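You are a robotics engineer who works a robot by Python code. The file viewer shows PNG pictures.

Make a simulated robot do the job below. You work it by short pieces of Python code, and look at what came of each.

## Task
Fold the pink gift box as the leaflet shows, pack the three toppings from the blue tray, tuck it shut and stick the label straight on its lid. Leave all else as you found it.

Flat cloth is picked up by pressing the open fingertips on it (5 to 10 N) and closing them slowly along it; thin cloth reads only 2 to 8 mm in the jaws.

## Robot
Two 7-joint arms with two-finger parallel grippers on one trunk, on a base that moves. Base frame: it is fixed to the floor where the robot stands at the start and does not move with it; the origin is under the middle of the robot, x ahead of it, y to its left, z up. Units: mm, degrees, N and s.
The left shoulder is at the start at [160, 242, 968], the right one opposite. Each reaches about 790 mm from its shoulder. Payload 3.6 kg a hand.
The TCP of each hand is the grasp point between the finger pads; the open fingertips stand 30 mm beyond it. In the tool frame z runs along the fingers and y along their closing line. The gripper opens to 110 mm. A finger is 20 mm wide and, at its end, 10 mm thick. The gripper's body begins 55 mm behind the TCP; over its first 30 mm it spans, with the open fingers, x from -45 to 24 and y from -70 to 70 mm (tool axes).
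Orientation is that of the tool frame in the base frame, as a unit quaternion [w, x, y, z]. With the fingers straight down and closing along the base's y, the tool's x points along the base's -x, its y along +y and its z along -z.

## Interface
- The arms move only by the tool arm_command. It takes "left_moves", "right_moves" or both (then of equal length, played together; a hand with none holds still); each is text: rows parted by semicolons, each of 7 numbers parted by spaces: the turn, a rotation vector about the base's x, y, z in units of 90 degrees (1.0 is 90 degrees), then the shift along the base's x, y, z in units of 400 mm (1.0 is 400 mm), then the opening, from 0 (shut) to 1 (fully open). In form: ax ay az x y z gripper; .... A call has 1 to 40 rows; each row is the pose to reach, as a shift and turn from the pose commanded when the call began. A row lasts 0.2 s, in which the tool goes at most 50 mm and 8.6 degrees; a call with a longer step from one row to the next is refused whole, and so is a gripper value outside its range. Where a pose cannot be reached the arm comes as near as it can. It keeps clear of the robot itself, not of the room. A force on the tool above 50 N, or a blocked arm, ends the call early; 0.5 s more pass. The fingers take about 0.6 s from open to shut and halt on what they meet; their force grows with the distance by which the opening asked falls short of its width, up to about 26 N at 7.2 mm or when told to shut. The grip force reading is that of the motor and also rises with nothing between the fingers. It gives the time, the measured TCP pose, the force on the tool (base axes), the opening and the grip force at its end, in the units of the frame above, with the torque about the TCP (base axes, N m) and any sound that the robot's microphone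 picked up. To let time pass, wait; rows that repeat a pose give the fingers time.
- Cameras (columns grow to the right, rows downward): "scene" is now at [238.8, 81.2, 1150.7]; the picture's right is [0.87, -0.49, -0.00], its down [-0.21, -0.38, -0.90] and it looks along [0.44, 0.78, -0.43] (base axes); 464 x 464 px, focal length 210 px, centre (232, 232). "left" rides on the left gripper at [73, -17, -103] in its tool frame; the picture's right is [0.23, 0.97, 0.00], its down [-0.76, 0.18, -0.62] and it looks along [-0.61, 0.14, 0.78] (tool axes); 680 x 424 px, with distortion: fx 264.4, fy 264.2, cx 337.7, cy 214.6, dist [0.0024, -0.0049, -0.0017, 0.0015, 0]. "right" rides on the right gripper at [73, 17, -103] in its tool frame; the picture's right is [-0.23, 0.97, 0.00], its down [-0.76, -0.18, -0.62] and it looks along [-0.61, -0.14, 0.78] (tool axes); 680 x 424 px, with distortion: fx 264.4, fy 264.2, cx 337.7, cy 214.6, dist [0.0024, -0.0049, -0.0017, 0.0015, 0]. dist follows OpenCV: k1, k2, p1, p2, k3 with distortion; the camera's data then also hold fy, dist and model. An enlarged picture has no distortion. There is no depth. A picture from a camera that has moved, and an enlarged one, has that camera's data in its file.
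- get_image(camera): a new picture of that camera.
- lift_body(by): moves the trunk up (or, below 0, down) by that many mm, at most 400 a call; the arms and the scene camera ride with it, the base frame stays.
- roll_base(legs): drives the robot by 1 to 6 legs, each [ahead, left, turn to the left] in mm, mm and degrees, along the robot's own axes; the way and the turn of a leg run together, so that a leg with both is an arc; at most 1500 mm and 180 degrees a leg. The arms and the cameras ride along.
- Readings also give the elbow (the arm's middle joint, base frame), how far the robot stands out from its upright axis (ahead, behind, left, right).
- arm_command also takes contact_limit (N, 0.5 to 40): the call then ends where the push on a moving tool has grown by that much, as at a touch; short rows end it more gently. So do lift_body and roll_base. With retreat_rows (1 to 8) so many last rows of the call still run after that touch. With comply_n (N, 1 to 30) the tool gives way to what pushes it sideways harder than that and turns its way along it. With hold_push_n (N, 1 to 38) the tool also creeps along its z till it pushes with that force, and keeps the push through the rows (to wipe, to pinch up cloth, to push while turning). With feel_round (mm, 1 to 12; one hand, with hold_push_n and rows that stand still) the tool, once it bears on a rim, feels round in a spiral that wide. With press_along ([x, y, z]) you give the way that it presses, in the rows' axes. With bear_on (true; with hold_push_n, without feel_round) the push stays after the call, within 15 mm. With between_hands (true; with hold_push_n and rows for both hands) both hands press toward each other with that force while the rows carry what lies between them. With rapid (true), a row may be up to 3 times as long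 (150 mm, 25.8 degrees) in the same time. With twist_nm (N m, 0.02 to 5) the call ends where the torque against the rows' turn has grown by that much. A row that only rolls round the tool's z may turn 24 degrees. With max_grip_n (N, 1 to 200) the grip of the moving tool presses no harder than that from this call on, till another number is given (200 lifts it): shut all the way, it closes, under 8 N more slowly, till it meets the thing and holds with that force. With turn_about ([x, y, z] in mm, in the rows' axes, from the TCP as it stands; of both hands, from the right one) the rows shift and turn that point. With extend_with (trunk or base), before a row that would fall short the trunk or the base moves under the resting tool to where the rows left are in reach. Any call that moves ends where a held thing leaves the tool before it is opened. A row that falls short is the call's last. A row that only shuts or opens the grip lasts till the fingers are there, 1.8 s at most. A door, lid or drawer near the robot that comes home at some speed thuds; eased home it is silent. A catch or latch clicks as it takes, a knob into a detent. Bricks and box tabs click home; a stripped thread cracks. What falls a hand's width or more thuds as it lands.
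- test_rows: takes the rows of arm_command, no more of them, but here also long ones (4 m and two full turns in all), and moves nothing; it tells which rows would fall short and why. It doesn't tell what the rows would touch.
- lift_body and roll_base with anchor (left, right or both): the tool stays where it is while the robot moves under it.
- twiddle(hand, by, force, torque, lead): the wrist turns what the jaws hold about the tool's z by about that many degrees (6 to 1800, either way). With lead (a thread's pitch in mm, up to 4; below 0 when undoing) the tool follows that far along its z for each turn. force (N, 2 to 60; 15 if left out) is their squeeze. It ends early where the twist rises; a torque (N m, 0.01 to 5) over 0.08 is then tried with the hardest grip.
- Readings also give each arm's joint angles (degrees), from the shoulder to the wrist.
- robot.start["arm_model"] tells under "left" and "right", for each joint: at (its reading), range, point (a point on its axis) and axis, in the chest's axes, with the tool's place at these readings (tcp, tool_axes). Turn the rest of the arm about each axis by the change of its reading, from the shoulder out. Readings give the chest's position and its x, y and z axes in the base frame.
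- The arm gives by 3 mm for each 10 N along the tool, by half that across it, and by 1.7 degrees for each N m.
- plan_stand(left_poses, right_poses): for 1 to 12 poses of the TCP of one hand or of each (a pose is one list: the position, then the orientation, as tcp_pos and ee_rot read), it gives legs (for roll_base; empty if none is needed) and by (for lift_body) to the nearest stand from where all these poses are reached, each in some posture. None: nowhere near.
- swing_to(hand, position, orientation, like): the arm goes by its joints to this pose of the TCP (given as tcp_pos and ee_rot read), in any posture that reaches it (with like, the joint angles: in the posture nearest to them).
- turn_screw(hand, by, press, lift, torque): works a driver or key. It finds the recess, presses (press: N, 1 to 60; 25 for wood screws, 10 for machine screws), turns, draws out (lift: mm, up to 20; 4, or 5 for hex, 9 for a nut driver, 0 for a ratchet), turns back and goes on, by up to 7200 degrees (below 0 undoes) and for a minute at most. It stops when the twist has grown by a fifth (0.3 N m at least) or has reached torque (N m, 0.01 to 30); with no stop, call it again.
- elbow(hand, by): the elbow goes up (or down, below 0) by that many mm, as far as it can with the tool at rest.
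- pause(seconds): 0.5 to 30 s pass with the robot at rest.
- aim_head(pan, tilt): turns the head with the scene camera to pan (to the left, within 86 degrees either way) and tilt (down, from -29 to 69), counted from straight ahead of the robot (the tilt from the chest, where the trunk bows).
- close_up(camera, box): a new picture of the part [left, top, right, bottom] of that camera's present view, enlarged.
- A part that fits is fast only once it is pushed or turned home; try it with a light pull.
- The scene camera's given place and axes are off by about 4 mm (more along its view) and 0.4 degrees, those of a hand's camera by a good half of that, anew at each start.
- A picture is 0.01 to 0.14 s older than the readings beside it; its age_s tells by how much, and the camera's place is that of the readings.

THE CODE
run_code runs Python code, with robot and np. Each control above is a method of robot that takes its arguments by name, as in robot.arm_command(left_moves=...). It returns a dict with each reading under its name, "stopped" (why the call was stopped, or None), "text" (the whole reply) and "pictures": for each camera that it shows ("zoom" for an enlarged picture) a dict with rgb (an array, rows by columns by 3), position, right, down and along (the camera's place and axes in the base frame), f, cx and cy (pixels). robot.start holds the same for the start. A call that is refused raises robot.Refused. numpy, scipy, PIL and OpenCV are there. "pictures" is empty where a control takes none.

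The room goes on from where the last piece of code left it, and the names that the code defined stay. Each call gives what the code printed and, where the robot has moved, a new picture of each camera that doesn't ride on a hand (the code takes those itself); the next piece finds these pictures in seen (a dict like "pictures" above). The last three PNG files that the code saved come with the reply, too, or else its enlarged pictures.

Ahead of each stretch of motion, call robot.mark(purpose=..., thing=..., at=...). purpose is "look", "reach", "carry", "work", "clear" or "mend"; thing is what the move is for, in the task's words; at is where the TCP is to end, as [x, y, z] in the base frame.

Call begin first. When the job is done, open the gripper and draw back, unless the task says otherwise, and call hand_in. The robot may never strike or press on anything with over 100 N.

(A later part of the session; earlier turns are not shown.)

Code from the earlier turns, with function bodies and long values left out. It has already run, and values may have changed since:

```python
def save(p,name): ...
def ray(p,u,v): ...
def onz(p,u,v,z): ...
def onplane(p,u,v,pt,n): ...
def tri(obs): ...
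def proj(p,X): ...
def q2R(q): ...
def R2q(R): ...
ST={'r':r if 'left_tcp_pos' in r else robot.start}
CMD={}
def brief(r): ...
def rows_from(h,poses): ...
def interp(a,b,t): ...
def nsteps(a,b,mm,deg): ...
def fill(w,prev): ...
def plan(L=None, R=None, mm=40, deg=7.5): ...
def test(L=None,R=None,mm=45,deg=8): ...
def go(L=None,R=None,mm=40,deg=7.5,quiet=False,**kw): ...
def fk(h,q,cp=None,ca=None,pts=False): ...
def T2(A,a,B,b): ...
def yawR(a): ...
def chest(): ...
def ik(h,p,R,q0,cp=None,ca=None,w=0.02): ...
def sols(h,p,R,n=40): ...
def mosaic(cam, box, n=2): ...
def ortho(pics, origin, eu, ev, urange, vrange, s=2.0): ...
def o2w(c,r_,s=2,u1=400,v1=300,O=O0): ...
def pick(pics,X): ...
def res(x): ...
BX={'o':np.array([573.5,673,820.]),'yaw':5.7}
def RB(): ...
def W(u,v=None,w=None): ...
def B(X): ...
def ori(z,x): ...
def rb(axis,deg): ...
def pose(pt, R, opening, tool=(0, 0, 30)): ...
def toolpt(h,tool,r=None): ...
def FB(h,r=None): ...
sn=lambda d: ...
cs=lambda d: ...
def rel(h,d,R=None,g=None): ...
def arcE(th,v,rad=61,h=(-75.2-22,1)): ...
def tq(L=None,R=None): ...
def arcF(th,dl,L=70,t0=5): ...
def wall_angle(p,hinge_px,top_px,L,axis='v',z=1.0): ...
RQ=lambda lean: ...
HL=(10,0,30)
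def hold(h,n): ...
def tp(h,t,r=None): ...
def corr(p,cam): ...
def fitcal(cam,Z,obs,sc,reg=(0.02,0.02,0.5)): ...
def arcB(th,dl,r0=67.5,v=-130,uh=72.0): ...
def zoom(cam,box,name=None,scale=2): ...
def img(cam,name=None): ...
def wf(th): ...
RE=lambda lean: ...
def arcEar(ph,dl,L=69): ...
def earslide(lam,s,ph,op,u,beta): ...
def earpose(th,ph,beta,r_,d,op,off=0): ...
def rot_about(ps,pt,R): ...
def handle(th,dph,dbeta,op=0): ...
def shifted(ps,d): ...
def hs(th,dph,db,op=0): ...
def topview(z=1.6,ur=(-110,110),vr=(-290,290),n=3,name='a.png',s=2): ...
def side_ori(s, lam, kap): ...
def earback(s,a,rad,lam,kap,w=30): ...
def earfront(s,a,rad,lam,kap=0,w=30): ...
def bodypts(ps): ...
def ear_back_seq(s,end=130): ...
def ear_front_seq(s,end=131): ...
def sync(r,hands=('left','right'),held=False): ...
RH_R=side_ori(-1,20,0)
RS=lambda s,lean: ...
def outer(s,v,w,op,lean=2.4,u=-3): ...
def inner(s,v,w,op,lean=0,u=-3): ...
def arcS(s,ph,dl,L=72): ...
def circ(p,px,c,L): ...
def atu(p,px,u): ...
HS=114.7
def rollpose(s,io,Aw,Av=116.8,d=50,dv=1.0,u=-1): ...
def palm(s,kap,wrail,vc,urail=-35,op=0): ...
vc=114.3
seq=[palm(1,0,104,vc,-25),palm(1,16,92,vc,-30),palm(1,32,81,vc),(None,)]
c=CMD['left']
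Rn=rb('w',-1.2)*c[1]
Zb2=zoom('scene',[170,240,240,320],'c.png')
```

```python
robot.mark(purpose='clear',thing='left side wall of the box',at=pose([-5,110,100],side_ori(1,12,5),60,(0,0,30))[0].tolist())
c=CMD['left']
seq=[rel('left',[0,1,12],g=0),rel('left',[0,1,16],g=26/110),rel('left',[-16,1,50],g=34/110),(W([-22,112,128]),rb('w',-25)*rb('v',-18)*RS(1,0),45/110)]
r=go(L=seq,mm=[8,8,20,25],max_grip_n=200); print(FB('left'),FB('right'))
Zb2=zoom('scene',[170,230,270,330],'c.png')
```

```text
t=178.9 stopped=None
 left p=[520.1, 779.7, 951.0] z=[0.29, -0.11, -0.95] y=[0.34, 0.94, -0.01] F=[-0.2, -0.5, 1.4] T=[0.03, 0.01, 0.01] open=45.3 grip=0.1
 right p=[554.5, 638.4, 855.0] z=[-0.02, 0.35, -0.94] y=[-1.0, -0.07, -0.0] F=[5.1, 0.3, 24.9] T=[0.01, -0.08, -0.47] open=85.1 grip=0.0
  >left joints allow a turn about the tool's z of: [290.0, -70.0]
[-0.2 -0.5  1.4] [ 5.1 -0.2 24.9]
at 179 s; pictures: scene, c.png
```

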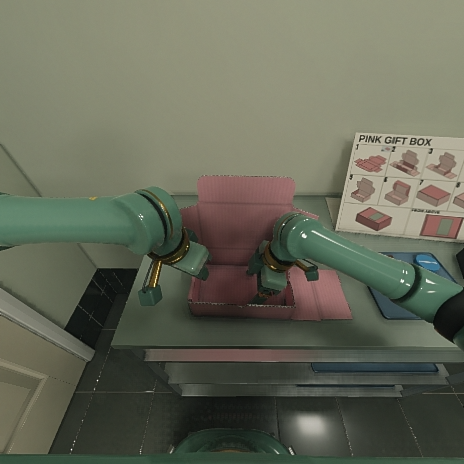

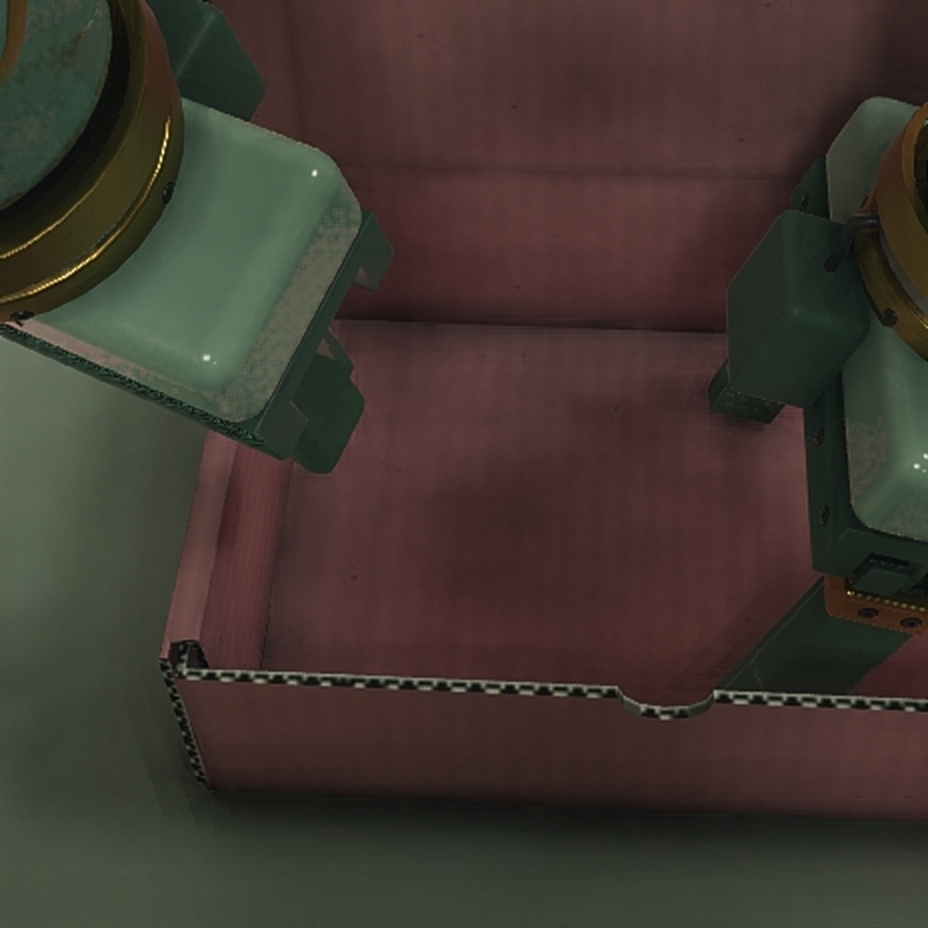

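```python
sync(ST['r'],['right'])
RH_L=side_ori(1,20,0)
Rw=[pose([-2,-32,30],RH_R,80,HL),pose([-8,-60,95],RH_R,80,HL),(W([-12,-160,130]),rb('w',-45)*side_ori(-1,10,0),80/110),outer(-1,262,50,80,2.6)]
c=CMD['left']
Lw=[(W([-22,108,130]),rb('w',-40)*rb('v',-14)*RS(1,0),50/110),(W([-18,95,130]),rb('w',25)*side_ori(1,15,3),65/110),pose([-3,55,92],RH_L,85,HL),pose([0,32,40],RH_L,85,HL)]
print(tq(L=Lw,R=Rw))
robot.mark(purpose='reach',thing='right side wall of the box',at=Rw[-1][0].tolist())
r=go(L=Lw,R=Rw,mm=[20,35,35,35]); print(toolpt('left',HL),toolpt('right',(0,-40,30)))
S5,im=topview()
```

```text
every row is in reach
  !! right is 4.6 off its aim
t=184.2 stopped=None
 left p=[549.2, 702.9, 893.0] z=[0.03, -0.34, -0.94] y=[1.0, 0.09, -0.0] F=[-1.2, -1.1, -0.2] T=[-0.04, 0.01, 0.03] open=85.6 grip=0.0
 right p=[567.0, 444.2, 899.7] z=[-0.02, 0.06, -1.0] y=[-0.11, 0.99, 0.06] F=[-0.3, -0.3, -0.2] T=[-0.02, -0.03, 0.02] open=80.2 grip=0.1
  >left joints allow a turn about the tool's z of: [190.0, -160.0]
  >right joints allow a turn about the tool's z of: [80.0, -290.0]
[-0.6 33.7 40.4] [  -5.8 -262.8   46.3]
at 184 s; pictures: scene, a.png
```

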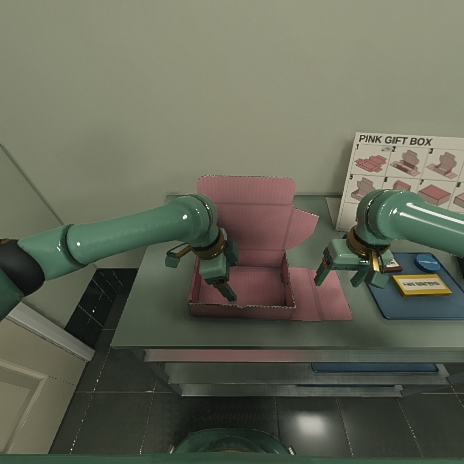

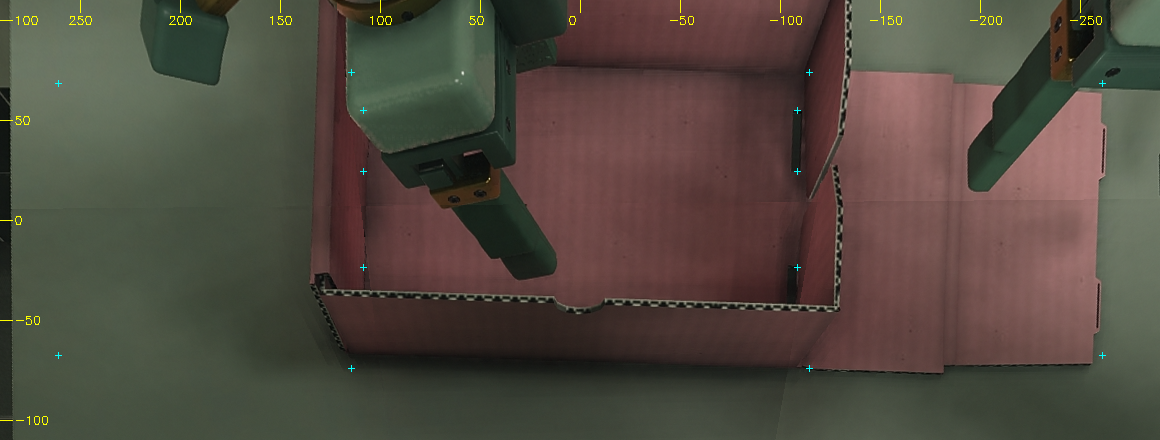

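```python
BX['o']=W(5.0,2.1,0); BX['yaw']-=2.1
RH_L=side_ori(1,20,0); sync(ST['r'])
robot.mark(purpose='reach',thing='right side wall of the box',at=outer(-1,263,-1,80)[0].tolist())
r=go(L=[pose([-2,30,18],RH_L,85,HL),pose([-2,30,5],RH_L,85,HL)],R=[outer(-1,265,20,80,2.6,0),outer(-1,265,7,80,2.6,0)],mm=[18,10],quiet=True); print(toolpt('left',HL),toolpt('right',(0,-40,30)))
r=hold('left',28)
ZR2=zoom('right',[190,110,430,260],'a.png',1.5)
```

```text
[-0.8 30.   5.2] [  -1.9 -265.1    8.6]
  !! left is 10.9 off its aim
hold left None [-0.7 29.9  1.4] [ 1.6  2.5 28.8]
at 187 s; pictures: scene, a.png
```

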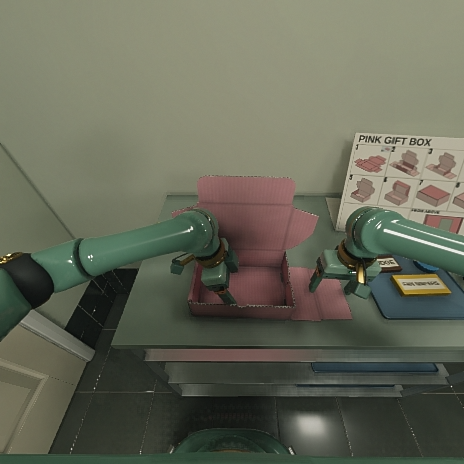

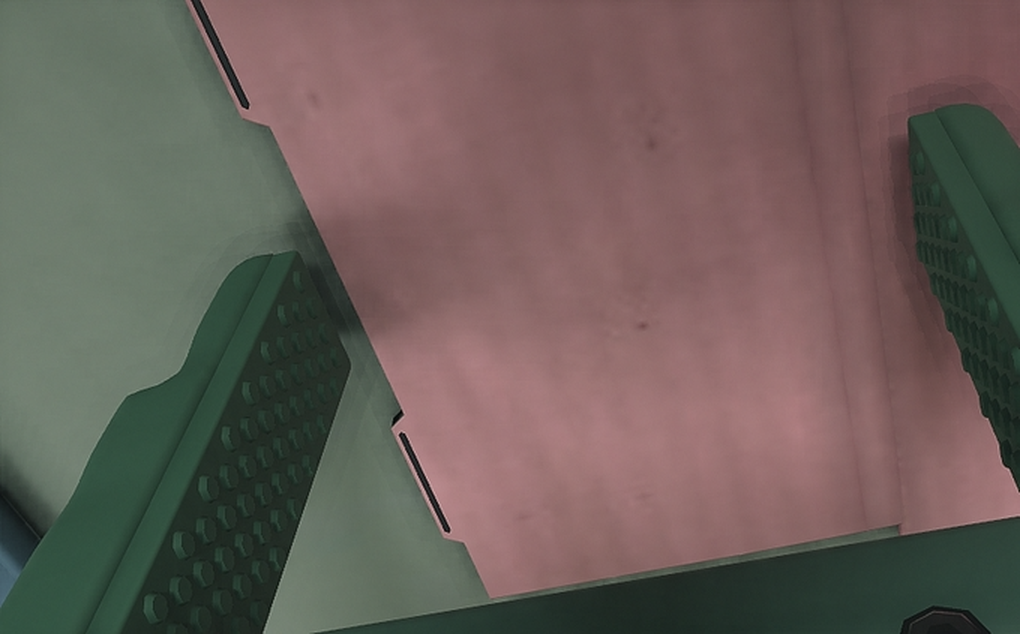

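```python
e1,e2=[B(onz(ZR2,x/1.5,y/1.5,W(0,0,1.8)[2])) for x,y in((271,127),(402,410))]; print(e1,e2)
edge=-(e1[1]+e2[1])/2
OUTR=(0,-40,30)
off=toolpt('right',OUTR)-np.array([0,-265,7]); print(off)
r=go(R=[outer(-1,edge+2.5,2,80,2.6,0),outer(-1,edge+2,-3.6,80,2.6,0),(None,)],mm=[6,3,3],quiet=True); print(toolpt('right',OUTR),toolpt('right',(0,40,30)),FB('right'))
robot.mark(purpose='work',thing='right side wall of the box (fold up)',at=outer(-1,143,88,110,66)[0].tolist())
r=go(R=[rel('right',[0,5,0]),(None,)],mm=2.5,quiet=True); print(toolpt('right',OUTR),toolpt('right',(0,40,30)),FB('right'),FB('left'))
ZR2=zoom('right',[190,110,430,260],'a.png',1.5)
```

```text
[ -23.2 -266.1    1.8] [  25.5 -265.8    1.8]
[-1.7  2.1  0.8]
  !! right is 5.6 off its aim
[  -2.8 -266.4    0.9] [  -2.8 -186.4    4.4] [ 1.2 -0.8  4.1]
[  -2.8 -263.4   -0.7] [  -2.5 -183.5    2.2] [-1.2 -2.3  4.5] [ 1.5  3.8 28. ]
at 189 s; pictures: scene, a.png
```

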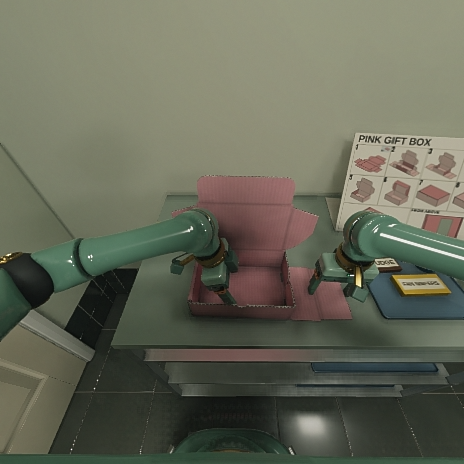

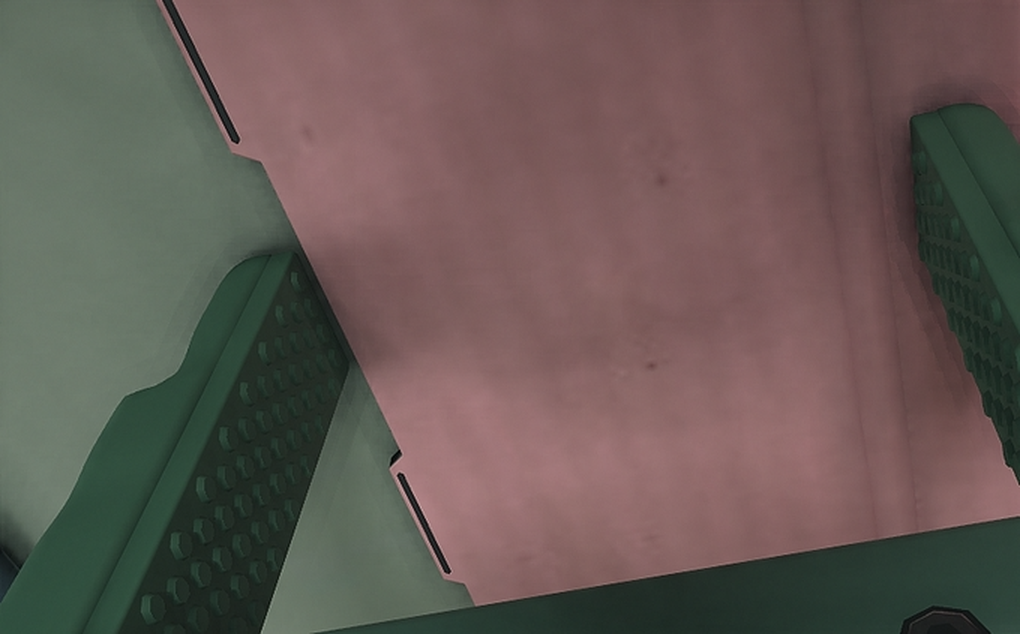

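```python
r=go(R=[rel('right',[0,4,-0.3]),(None,)],mm=2.5,quiet=True); print(toolpt('right',OUTR),toolpt('right',(0,40,30)),FB('right'),FB('left'))
if FB('right')[1]<-5.5:
    p0=CMD['right'][0].copy(); R0c=CMD['right'][1]
    def arcS(s,ph,dl,L=72): return (p0+RB().apply([0,-s*(L-(L-dl)*cs(ph)),(L-dl)*sn(ph)+1.8]),R0c,80/110)
    r=go(R=[arcS(-1,t,t/20) for t in (0,1.5,4,7,11,16,23)]+[arcS(-1,30,1.8),arcS(-1,38,2.5)],mm=12)
    print(toolpt('right',OUTR),FB('right'),FB('left'))
ZR2=zoom('right',[190,110,430,260],'a.png',1.5)
```

```text
!! right is 4.9 off its aim
[  -3.9 -261.2   -1. ] [  -3.6 -181.3    1.7] [-1.  -7.3  2.6] [ 1.   3.6 26.9]
  !! right is 4.2 off its aim
t=192.0 stopped=None
 left p=[555.2, 701.8, 854.0] z=[0.02, -0.34, -0.94] y=[1.0, 0.06, -0.0] F=[1.6, 4.5, 26.4] T=[0.13, 0.41, 0.0] open=85.3 grip=0.0
 right p=[567.1, 466.4, 897.0] z=[-0.0, 0.02, -1.0] y=[-0.05, 1.0, 0.02] F=[-1.9, -11.1, 6.8] T=[-0.63, 0.05, -0.02] open=82.6 grip=5.8
  >right joints allow a turn about the tool's z of: [80.0, -290.0]
[  -1.8 -244.3   45.2] [ -2.5 -11.    6.8] [ 1.8  4.4 26.4]
at 192 s; pictures: scene, a.png
```

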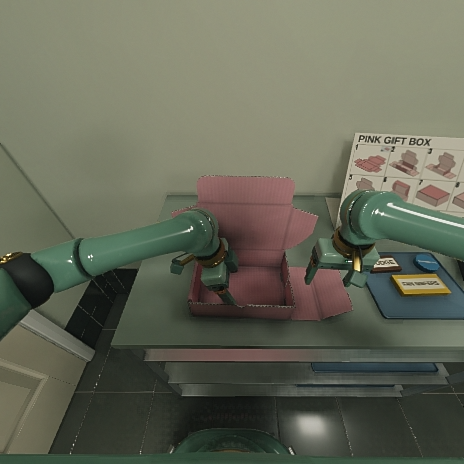

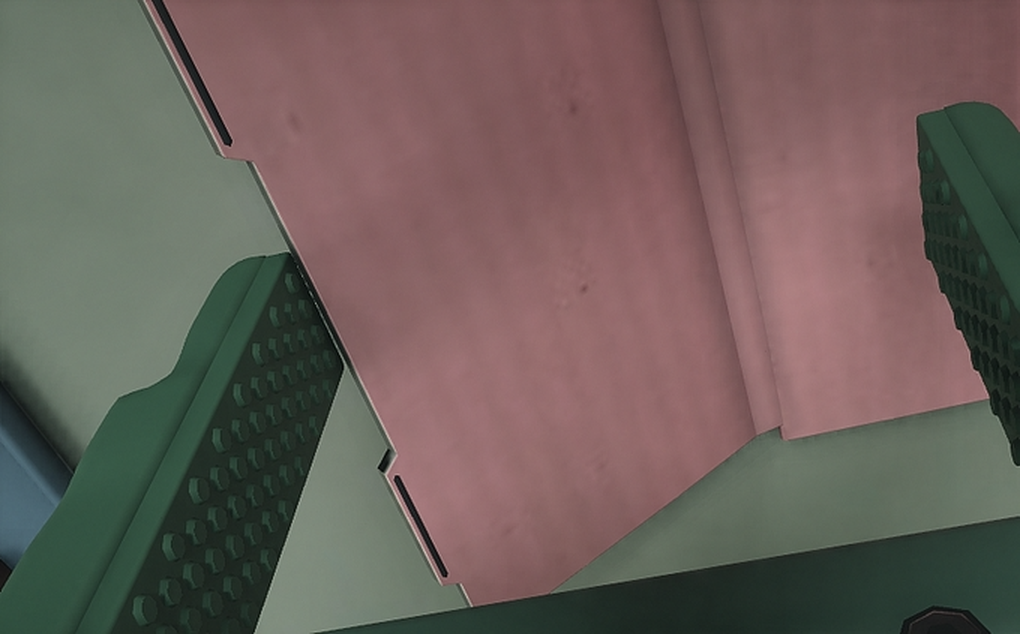

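```python
r=go(R=[arcS(-1,46,2.5),arcS(-1,54,3.5),arcS(-1,62,6),arcS(-1,70,10)],mm=12)
print(toolpt('right',OUTR),FB('right'),FB('left'))
ZR2=zoom('right',[190,110,430,260],'a.png',1.5); Zb2=zoom('scene',[250,200,380,330],'c.png')
```

```text
!! right is 10.6 off its aim
t=193.1 stopped=None
 left p=[555.2, 701.9, 854.0] z=[0.02, -0.35, -0.94] y=[1.0, 0.06, 0.0] F=[4.7, 2.8, 29.1] T=[0.01, 0.4, 0.04] open=85.3 grip=0.0
 right p=[564.2, 501.2, 919.2] z=[0.0, 0.01, -1.0] y=[-0.05, 1.0, 0.01] F=[-3.9, -7.8, 20.0] T=[-1.02, 0.15, -0.14] open=81.4 grip=3.1
  >right joints allow a turn about the tool's z of: [70.0, -300.0]
[  -2.9 -209.5   67.6] [-4.3 -7.6 20. ] [ 4.8  2.5 29.1]
at 193 s; pictures: scene, a.png, c.png
```

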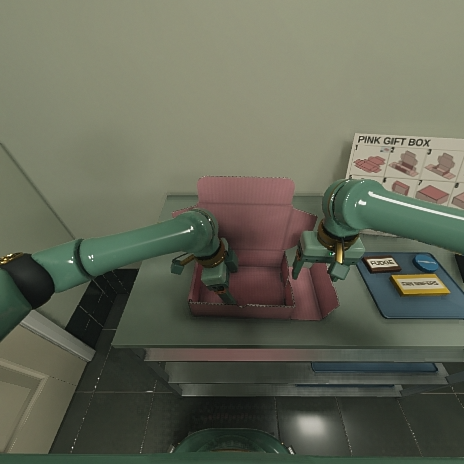

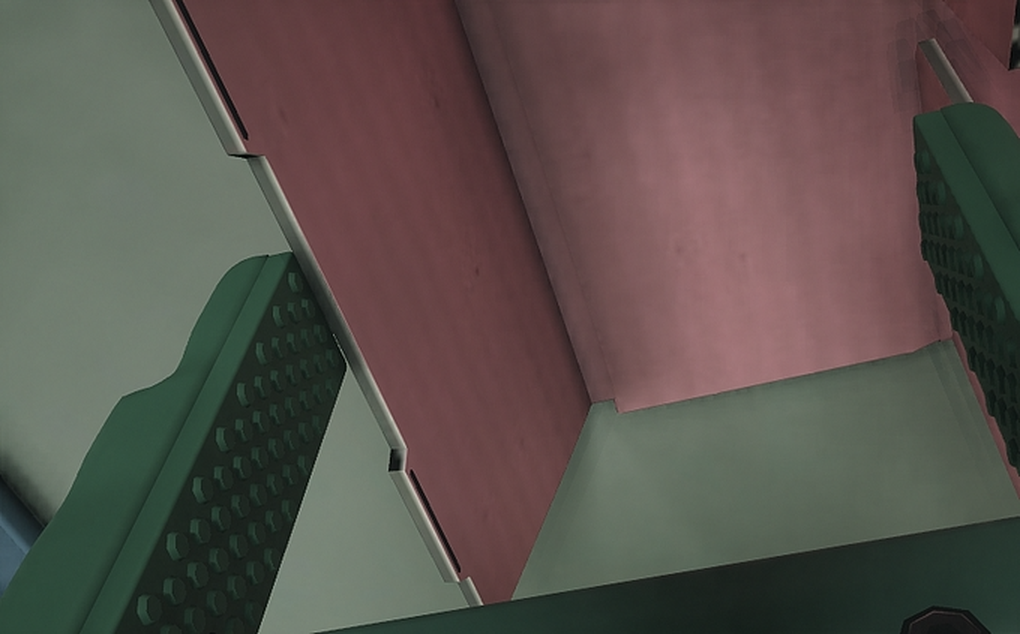

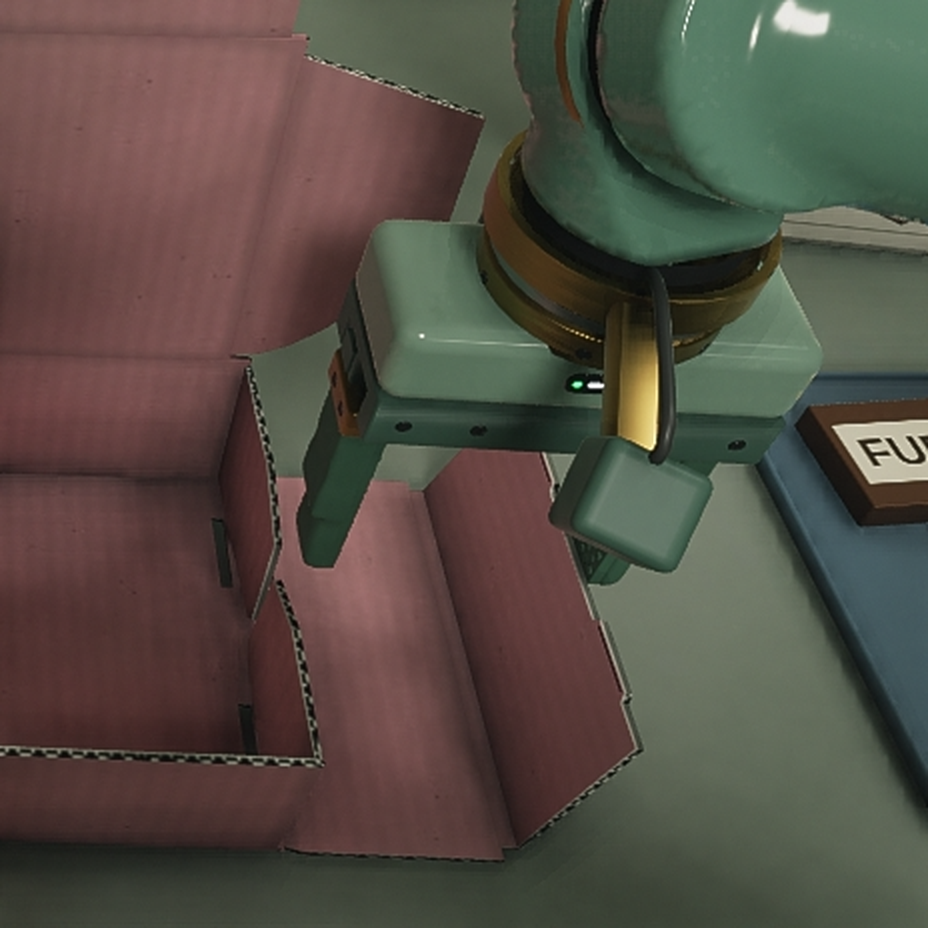

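```python
robot.mark(purpose='reach',thing='right side wall of the box',at=outer(-1,258,26,110,62,0)[0].tolist())
r=go(R=[outer(-1,213,70,80,2.6,0),outer(-1,219,86,85,8,0),outer(-1,255,78,105,32,0),outer(-1,272,50,110,52,0),outer(-1,268,28,110,62,0)],mm=[8,14,30,30,20])
print(toolpt('right',(0,-55,30)),FB('right'),FB('left'))
Zb2=zoom('scene',[250,220,380,350],'c.png')
```

```text
t=196.9 stopped=None
 left p=[555.2, 701.9, 854.0] z=[0.02, -0.35, -0.94] y=[1.0, 0.06, 0.0] F=[1.2, 3.5, 29.6] T=[0.0, 0.41, 0.08] open=85.3 grip=0.0
 right p=[570.5, 403.6, 913.5] z=[-0.04, 0.88, -0.47] y=[-0.02, 0.47, 0.88] F=[-0.2, -0.9, -0.3] T=[0.04, 0.0, 0.0] open=108.2 grip=0.1
  >right joints allow a turn about the tool's z of: [150.0, -260.0]
[  -1.6 -266.9   29.9] [-0.2 -0.9 -0.3] [ 1.4  3.4 29.6]
at 197 s; pictures: scene, c.png
```

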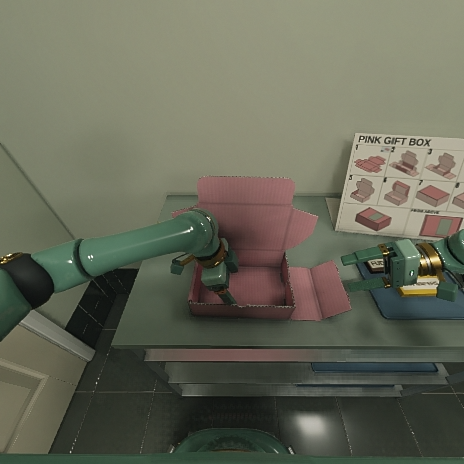

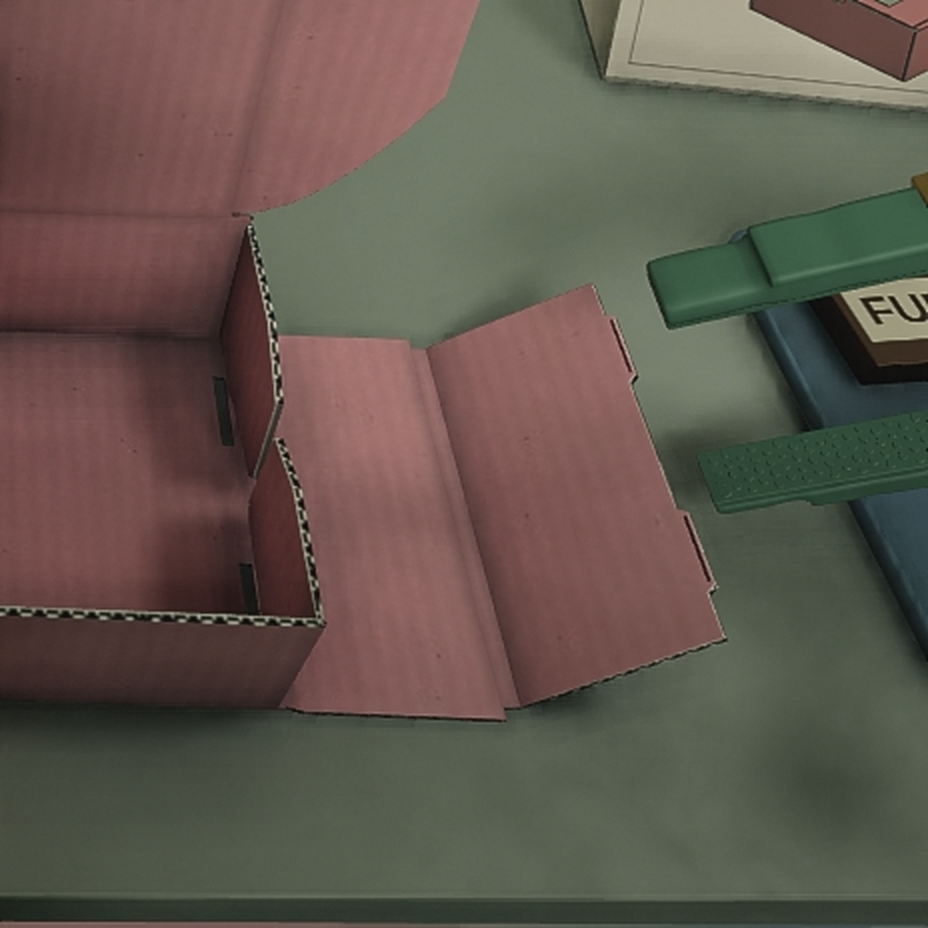

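```python
print(BX)
p=img('scene','s.png')
```

```text
{'o': array([557.6, 671.1, 821. ]), 'yaw': 3.1}
at 197 s; pictures: s.png
```

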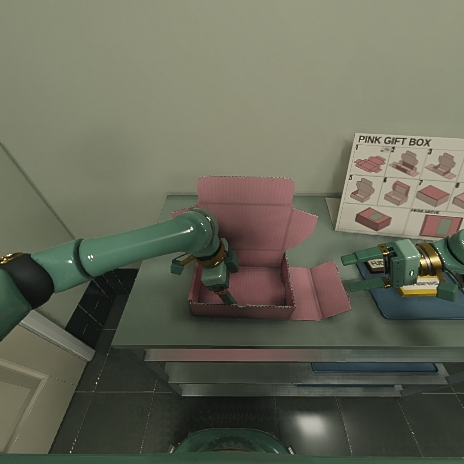

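```python
Zb=zoom('scene',[250,220,380,350],'a.png')
print(toolpt('right',(0,-55,30)), toolpt('right',(0,55,30)))
for nm,px in dict(tipf=(725,638),tipb=(595,285),rollf=(505,720)).items():
    px=(px[0]/2,px[1]/2)
    print(nm, 'u=-68',atu(Zb,px,-68).round(1),'u=68',atu(Zb,px,68).round(1), B(onz(Zb,*px,823)).round(1))
for px in[(222,378),(222,445),(247,563)]:
    print(B(onz(Zb,px[0]/2,px[1]/2,823)).round(1))
```

```text
[  -1.6 -266.9   29.9] [  -1.3 -215.5  127.1]
tipf u=-68 [ -68.  -238.9   51.9] u=68 [  68.  -396.2 -225.8] [ -43.6 -267.2    2. ]
tipb u=-68 [ -68.  -143.6  220.2] u=68 [  68.  -240.7   48.9] [ 105.3 -267.2    2. ]
rollf u=-68 [ -68.  -192.5  -14. ] u=68 [  68.  -320.5 -333.3] [ -74.8 -186.1    2. ]
[  53.1 -110.2    2. ]
[  23.4 -106.6    2. ]
[ -23.6 -109.8    2. ]
at 197 s; pictures: a.png
```

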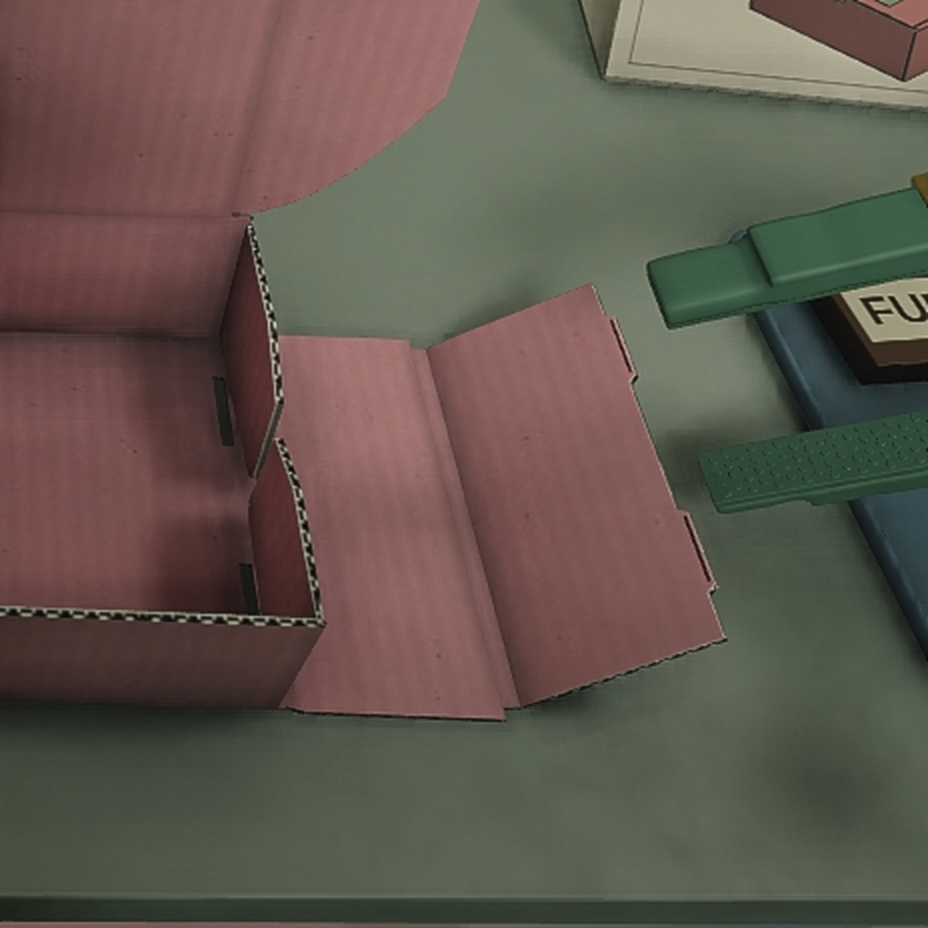

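```python
s=-1
robot.mark(purpose='work',thing='right side wall of the pink gift box',at=list(outer(s,HS+92*cs(80),92*sn(80),110,62,0)[0]))
P=[outer(s,250,23,110,62,0),outer(s,225,16,110,62,0),outer(s,204,11.5,110,62,0)]
P+=[outer(s,HS+90*cs(a),90*sn(a),110,62,0) for a in(12,18,24,30)]+[outer(s,HS+91.5*cs(a),91.5*sn(a),110,62,0) for a in(38,46,54,62,70,78)]
print(tq(R=P))
r=go(R=P,mm=16)
print(toolpt('right',(0,-55,30)),FB('right'))
Z=zoom('scene',[240,190,380,330],'a.png')
```

```text
every row is in reach
t=200.5 stopped=None
 left p=[555.2, 701.8, 854.0] z=[0.02, -0.35, -0.94] y=[1.0, 0.06, 0.0] F=[2.2, 3.3, 29.1] T=[0.02, 0.43, 0.05] open=85.3 grip=0.0
 right p=[564.4, 537.8, 974.9] z=[-0.04, 0.88, -0.47] y=[-0.02, 0.47, 0.88] F=[0.6, -1.1, 0.2] T=[-0.12, -0.02, 0.02] open=108.2 grip=0.2
  >right joints allow a turn about the tool's z of: [150.0, -280.0]
[  -0.4 -133.    91.3] [ 0.5 -1.1  0.2]
at 201 s; pictures: scene, a.png
```

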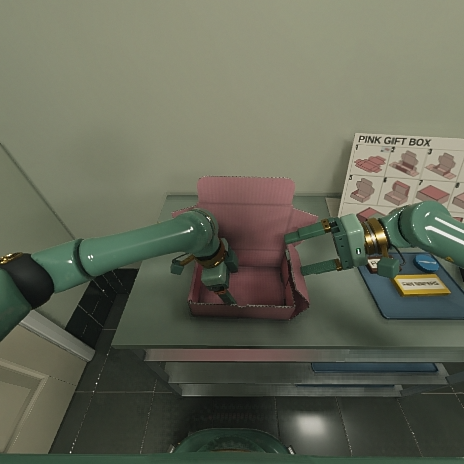

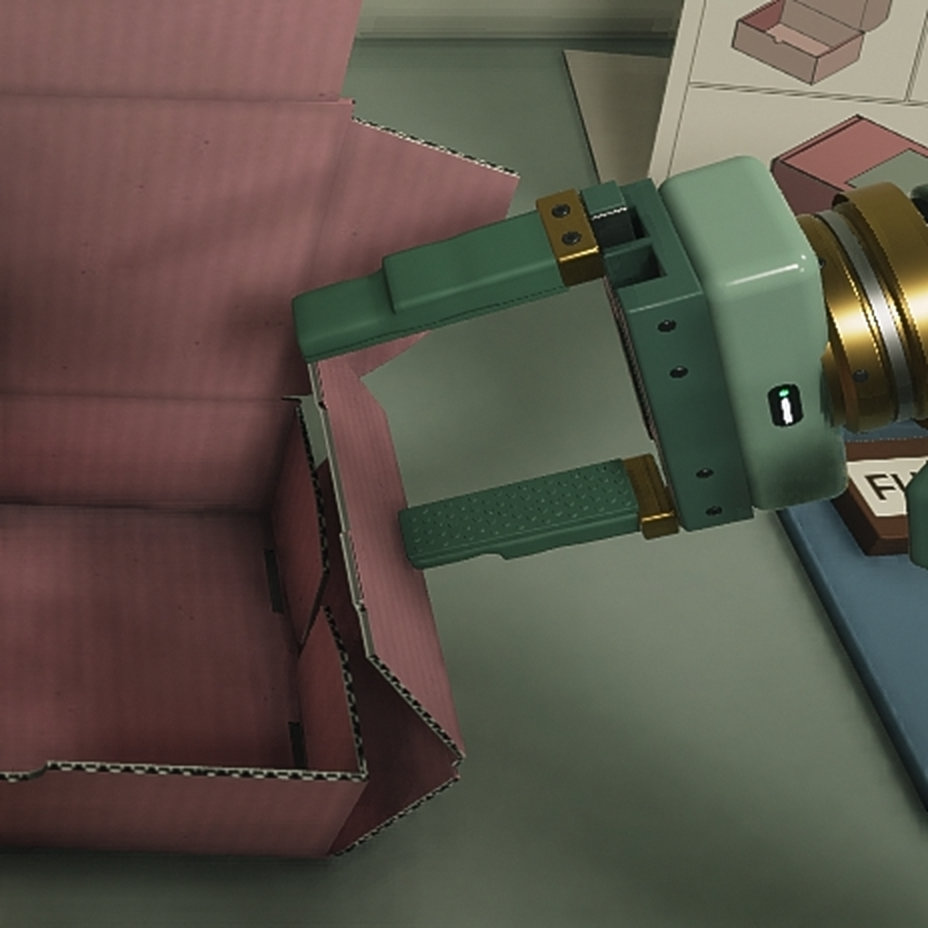

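```python
for nm,px,u in[('hinge',(335,855),-74),('rollo',(460,776),-74),('rolli',(462,758),-68),('tip',(370,657),-68),('tipb',(308,362),68)]:
    print(nm,atu(Z,(px[0]/2,px[1]/2),u).round(1))
print(circ(Z,(230,388),(-114.7,1),71))
```

```text
hinge [ -74.  -116.8    2.8]
rollo [ -74.  -143.9   66.2]
rolli [ -68.  -145.7   66.5]
tip [ -68.  -103.8  125.9]
tipb [  68.  -108.7  102.6]
[[-26.7, -178.6, -29.9], [-73.7, -144.1, 65.6]]
at 201 s; pictures: none, as the robot has not moved
```

```python
robot.mark(purpose='reach',thing='right side wall of the pink gift box',at=list(outer(s,190,20,110,76,0)[0]))
P=[outer(s,150,88,110,63,0),outer(s,175,80,110,66,0),outer(s,197,68,110,70,0),outer(s,203,50,110,72,0),outer(s,201,33,110,74,0),outer(s,190,21,110,76,0)]
print(tq(R=P))
r=go(R=P,mm=25)
print(toolpt('right',(0,-55,30)),FB('right'))
Z=zoom('scene',[240,190,380,330],'a.png')
```

```text
every row is in reach
t=202.6 stopped=None
 left p=[555.2, 701.8, 854.0] z=[0.02, -0.35, -0.94] y=[1.0, 0.06, 0.0] F=[1.1, 3.7, 27.9] T=[0.04, 0.28, 0.11] open=85.3 grip=0.1
 right p=[566.9, 468.5, 903.1] z=[-0.05, 0.97, -0.24] y=[-0.01, 0.24, 0.97] F=[0.3, -1.1, 0.1] T=[0.02, -0.01, 0.0] open=108.2 grip=0.0
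  >right joints allow a turn about the tool's z of: [150.0, -260.0]
[  -1.5 -186.8   21.5] [ 0.2 -1.1  0.1]
at 203 s; pictures: scene, a.png
```

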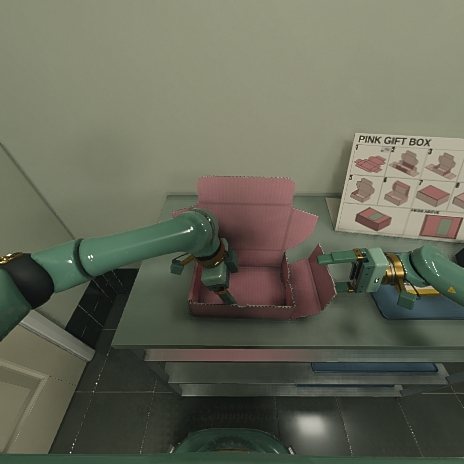

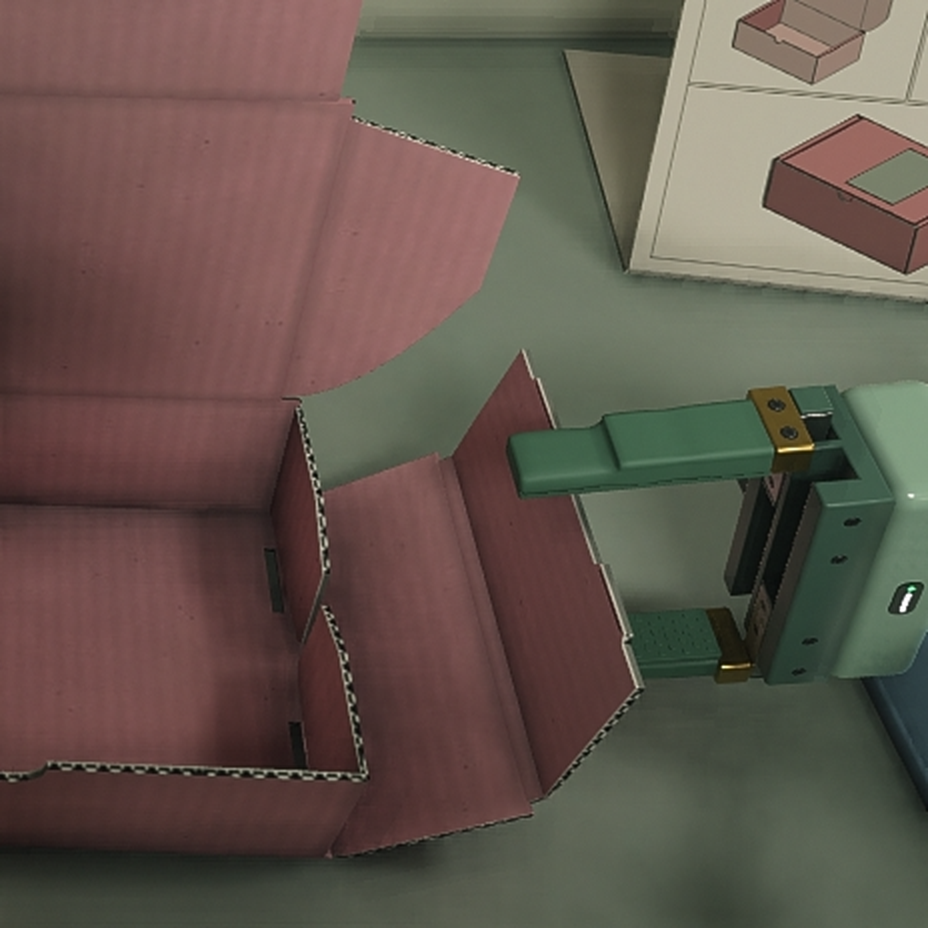

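```python
for nm,px,u in[('hinge',(335,855),-74),('rollo',(532,815),-74),('rolli',(545,797),-68),('tip',(642,686),-68),('tipb',(524,350),68),('rollb',(437,455),74)]:
    print(nm,atu(Z,(px[0]/2,px[1]/2),u).round(1))
print(circ(Z,(266,407.5),(-114.7,1),71),circ(Z,(437/2,455/2),(-114.7,1),71))
```

```text
hinge [ -74.  -116.7    2.9]
rollo [ -74.  -173.7   40.9]
rolli [ -68.  -179.2   41.7]
tip [ -68.  -185.2  115.8]
tipb [  68.  -184.9  112.9]
rollb [  74.  -172.    42.5]
[[-61.9, -184.4, 14.7], [-73.5, -174.1, 39.9]] [[99.7, -185.1, 10.2], [73.2, -171.6, 43.5]]
at 203 s; pictures: none, as the robot has not moved
```

```python
def outk(s,v,w,op,lean,kap,u): return pose([u,s*v,w],rb('u',-s*lean)*rb('v',-kap)*RS(s,0),op,(10,s*op/2,30))
def rollk(s,io,Aw,kap,u,Av=116.8,d=50,dv=1.0):
    hv=np.interp(io,[160,180,210,240,270],[112.5,111,109.5,108.8,108.7])+dv; hw=np.interp(io,[160,180,210,240,270],[74,74,73,72,71])
    C=np.array([hv+d*cs(io)+1.5*sn(io),hw+d*sn(io)-1.5*cs(io)]); A=np.array([Av,Aw])
    op=np.linalg.norm(A-C); tilt=np.degrees(np.arctan2(C[1]-A[1],A[0]-C[0]))
    print(io,round(op,1),round(tilt,1))
    return outk(s,Av,Aw,op,tilt,kap,u)
P=[outk(s,175,23,110,76,0,-4),outk(s,162,26,110,76,0,0)]
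for a in(38,46,54,62,70,78,85): P.append(outk(s,116.7+52*cs(a),52*sn(a),110,np.interp(a,[38,85],[75,65]),0,0))
P.append(outk(s,117.6,48,100,62,0,0))
P.append(rollk(s,140,41,0,0,Av=117.2))
P.append(rollk(s,150,38,2,1))
P.append(rollk(s,165,35,5,3))
print(tq(R=P))
robot.mark(purpose='work',thing='right side wall of the pink gift box',at=list(P[-1][0]))
r=go(R=P,mm=16)
print(toolpt('right',(10,-r['right_opening']/2,30)),FB('right'))
Z=zoom('scene',[225,200,355,330],'a.png')
```

```text
140 78.0 58.2
150 77.4 53.6
165 74.2 46.0
every row is in reach
t=206.4 stopped=None
 left p=[555.2, 701.8, 854.0] z=[0.02, -0.35, -0.94] y=[1.0, 0.06, 0.0] F=[1.2, 1.9, 28.2] T=[0.06, 0.37, 0.01] open=85.3 grip=0.0
 right p=[571.8, 559.2, 905.1] z=[0.05, 0.72, -0.69] y=[-0.04, 0.7, 0.72] F=[-0.3, -1.9, 1.5] T=[0.0, 0.01, -0.01] open=74.4 grip=1.4
  >right joints allow a turn about the tool's z of: [110.0, -250.0]
[   0.8 -116.3   36. ] [-0.4 -1.9  1.5]
at 206 s; pictures: scene, a.png
```

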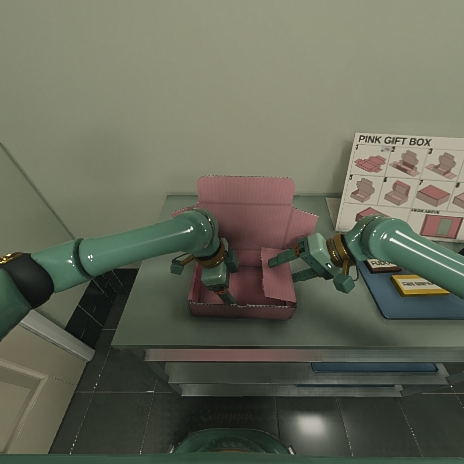

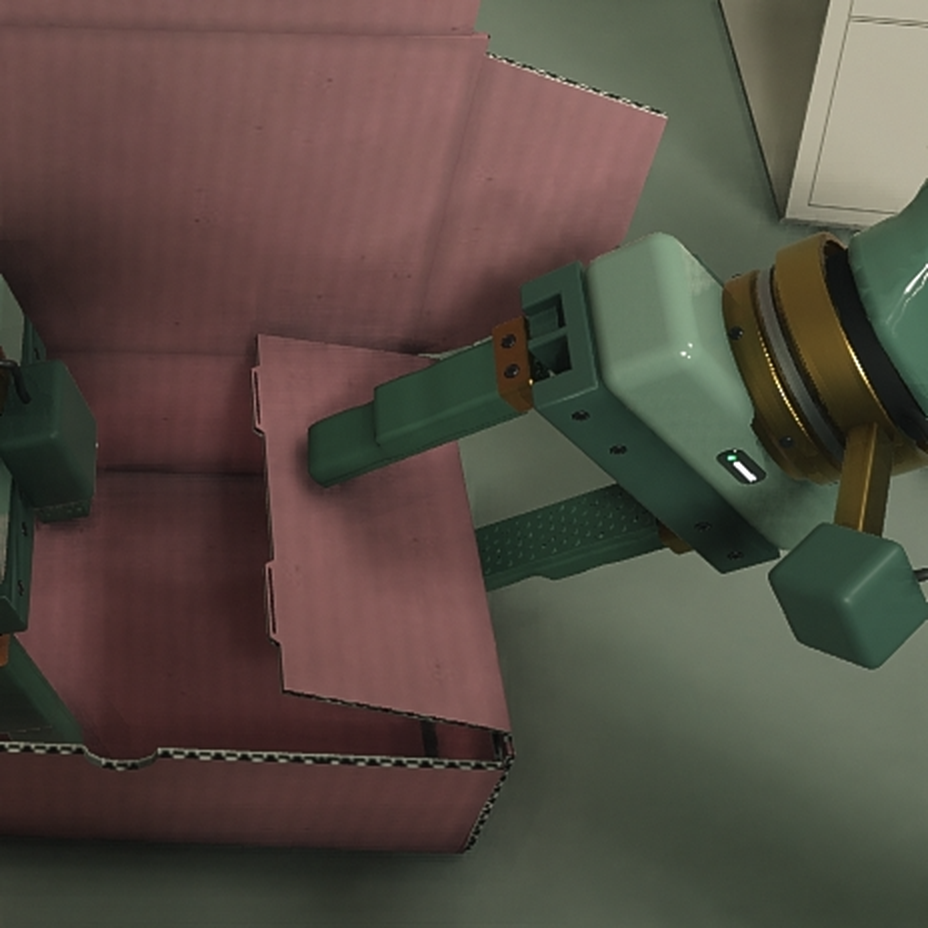

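```python
P=[rollk(s,180,32,9,6),rollk(s,195,30,14,9),rollk(s,210,28,19,12),rollk(s,225,26,24,15),rollk(s,240,24,28,18),outk(s,117.3,22.5,26,5,31,21),outk(s,116.9,21,13,1,32,22)]
print(tq(R=P))
robot.mark(purpose='work',thing='right side wall of the pink gift box',at=list(P[-1][0]))
r=go(R=P+[(None,)],mm=12,deg=5)
print(toolpt('right',(10,-r['right_opening']/2,30)),toolpt('right',(24,0,-55)),FB('right'))
Z=zoom('scene',[225,200,355,330],'a.png')
```

```text
180 70.0 38.4
195 63.0 30.5
210 54.7 22.9
225 44.8 15.8
240 33.7 9.3
every row is in reach
  !! right is 5.4 off its aim
t=209.7 stopped=None
 left p=[555.4, 702.3, 854.0] z=[0.02, -0.35, -0.94] y=[1.0, 0.06, -0.0] F=[2.4, 3.6, 28.4] T=[0.01, 0.39, 0.15] open=85.3 grip=0.1
 right p=[574.1, 562.7, 875.9] z=[0.53, 0.05, -0.85] y=[-0.06, 1.0, 0.02] F=[-6.7, -1.2, 5.0] T=[-0.03, 0.22, 0.06] open=14.7 grip=7.3
  >right joints allow a turn about the tool's z of: [110.0, -320.0]
[  18.1 -115.8   24. ] [ -38.9 -109.9   88.7] [-6.8 -0.8  5. ]
at 210 s; pictures: scene, a.png
```

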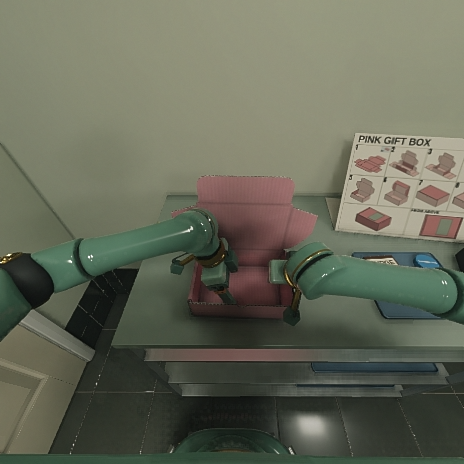

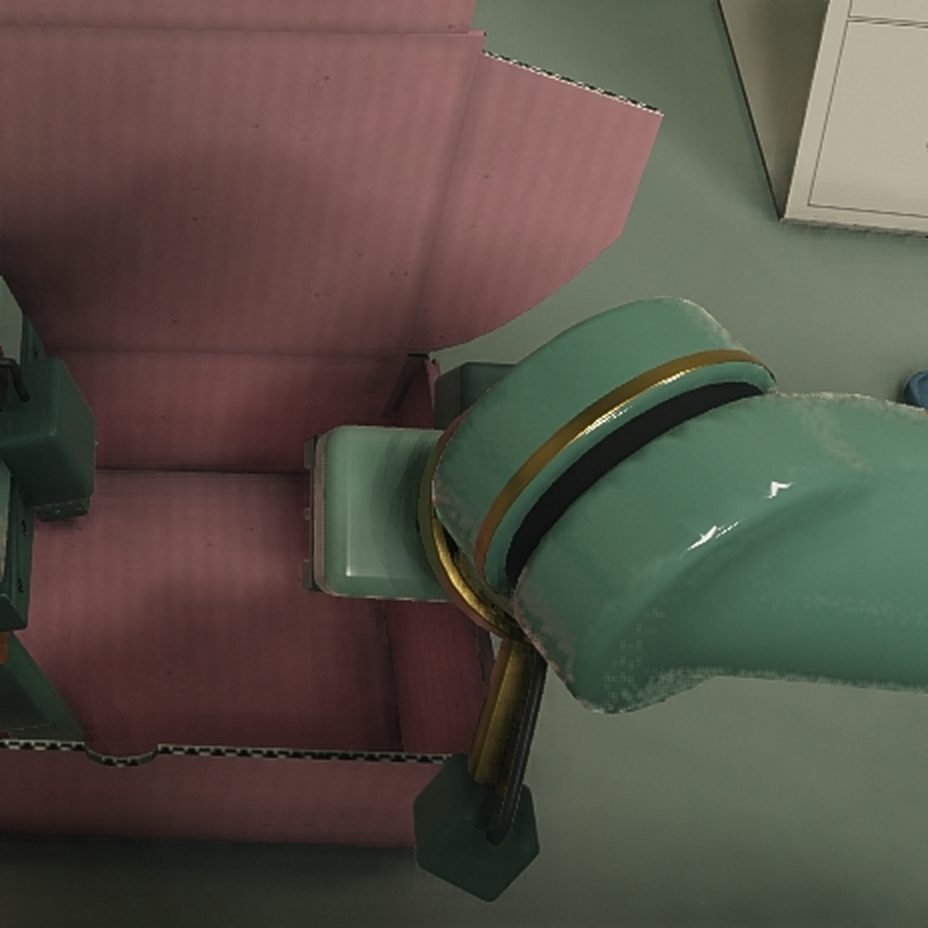

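```python
q=palm(s,32,87,111.8,urail=-37.5,op=9); q2=(q[0],q[1],0.0)
r=go(R=[q,q2,(None,)])
print(toolpt('right',(10,-r['right_opening']/2,30)),toolpt('right',(24,0,-55)),FB('right'))
Zh=img('right','b.png')
Z=zoom('scene',[225,200,355,330],'a.png')
```

```text
t=211.1 stopped=None
 left p=[555.4, 702.2, 854.0] z=[0.02, -0.34, -0.94] y=[1.0, 0.06, -0.0] F=[-1.0, 2.5, 30.0] T=[0.07, 0.39, 0.14] open=85.3 grip=0.0
 right p=[573.7, 560.8, 877.0] z=[0.53, 0.04, -0.85] y=[-0.06, 1.0, 0.01] F=[3.2, -4.3, 0.7] T=[0.19, 0.14, 0.35] open=9.1 grip=22.2
  >right joints allow a turn about the tool's z of: [110.0, -320.0]
[  17.6 -115.3   25.2] [ -39.4 -111.4   89.9] [ 3.  -4.5  0.7]
at 212 s; pictures: scene, b.png, a.png
```

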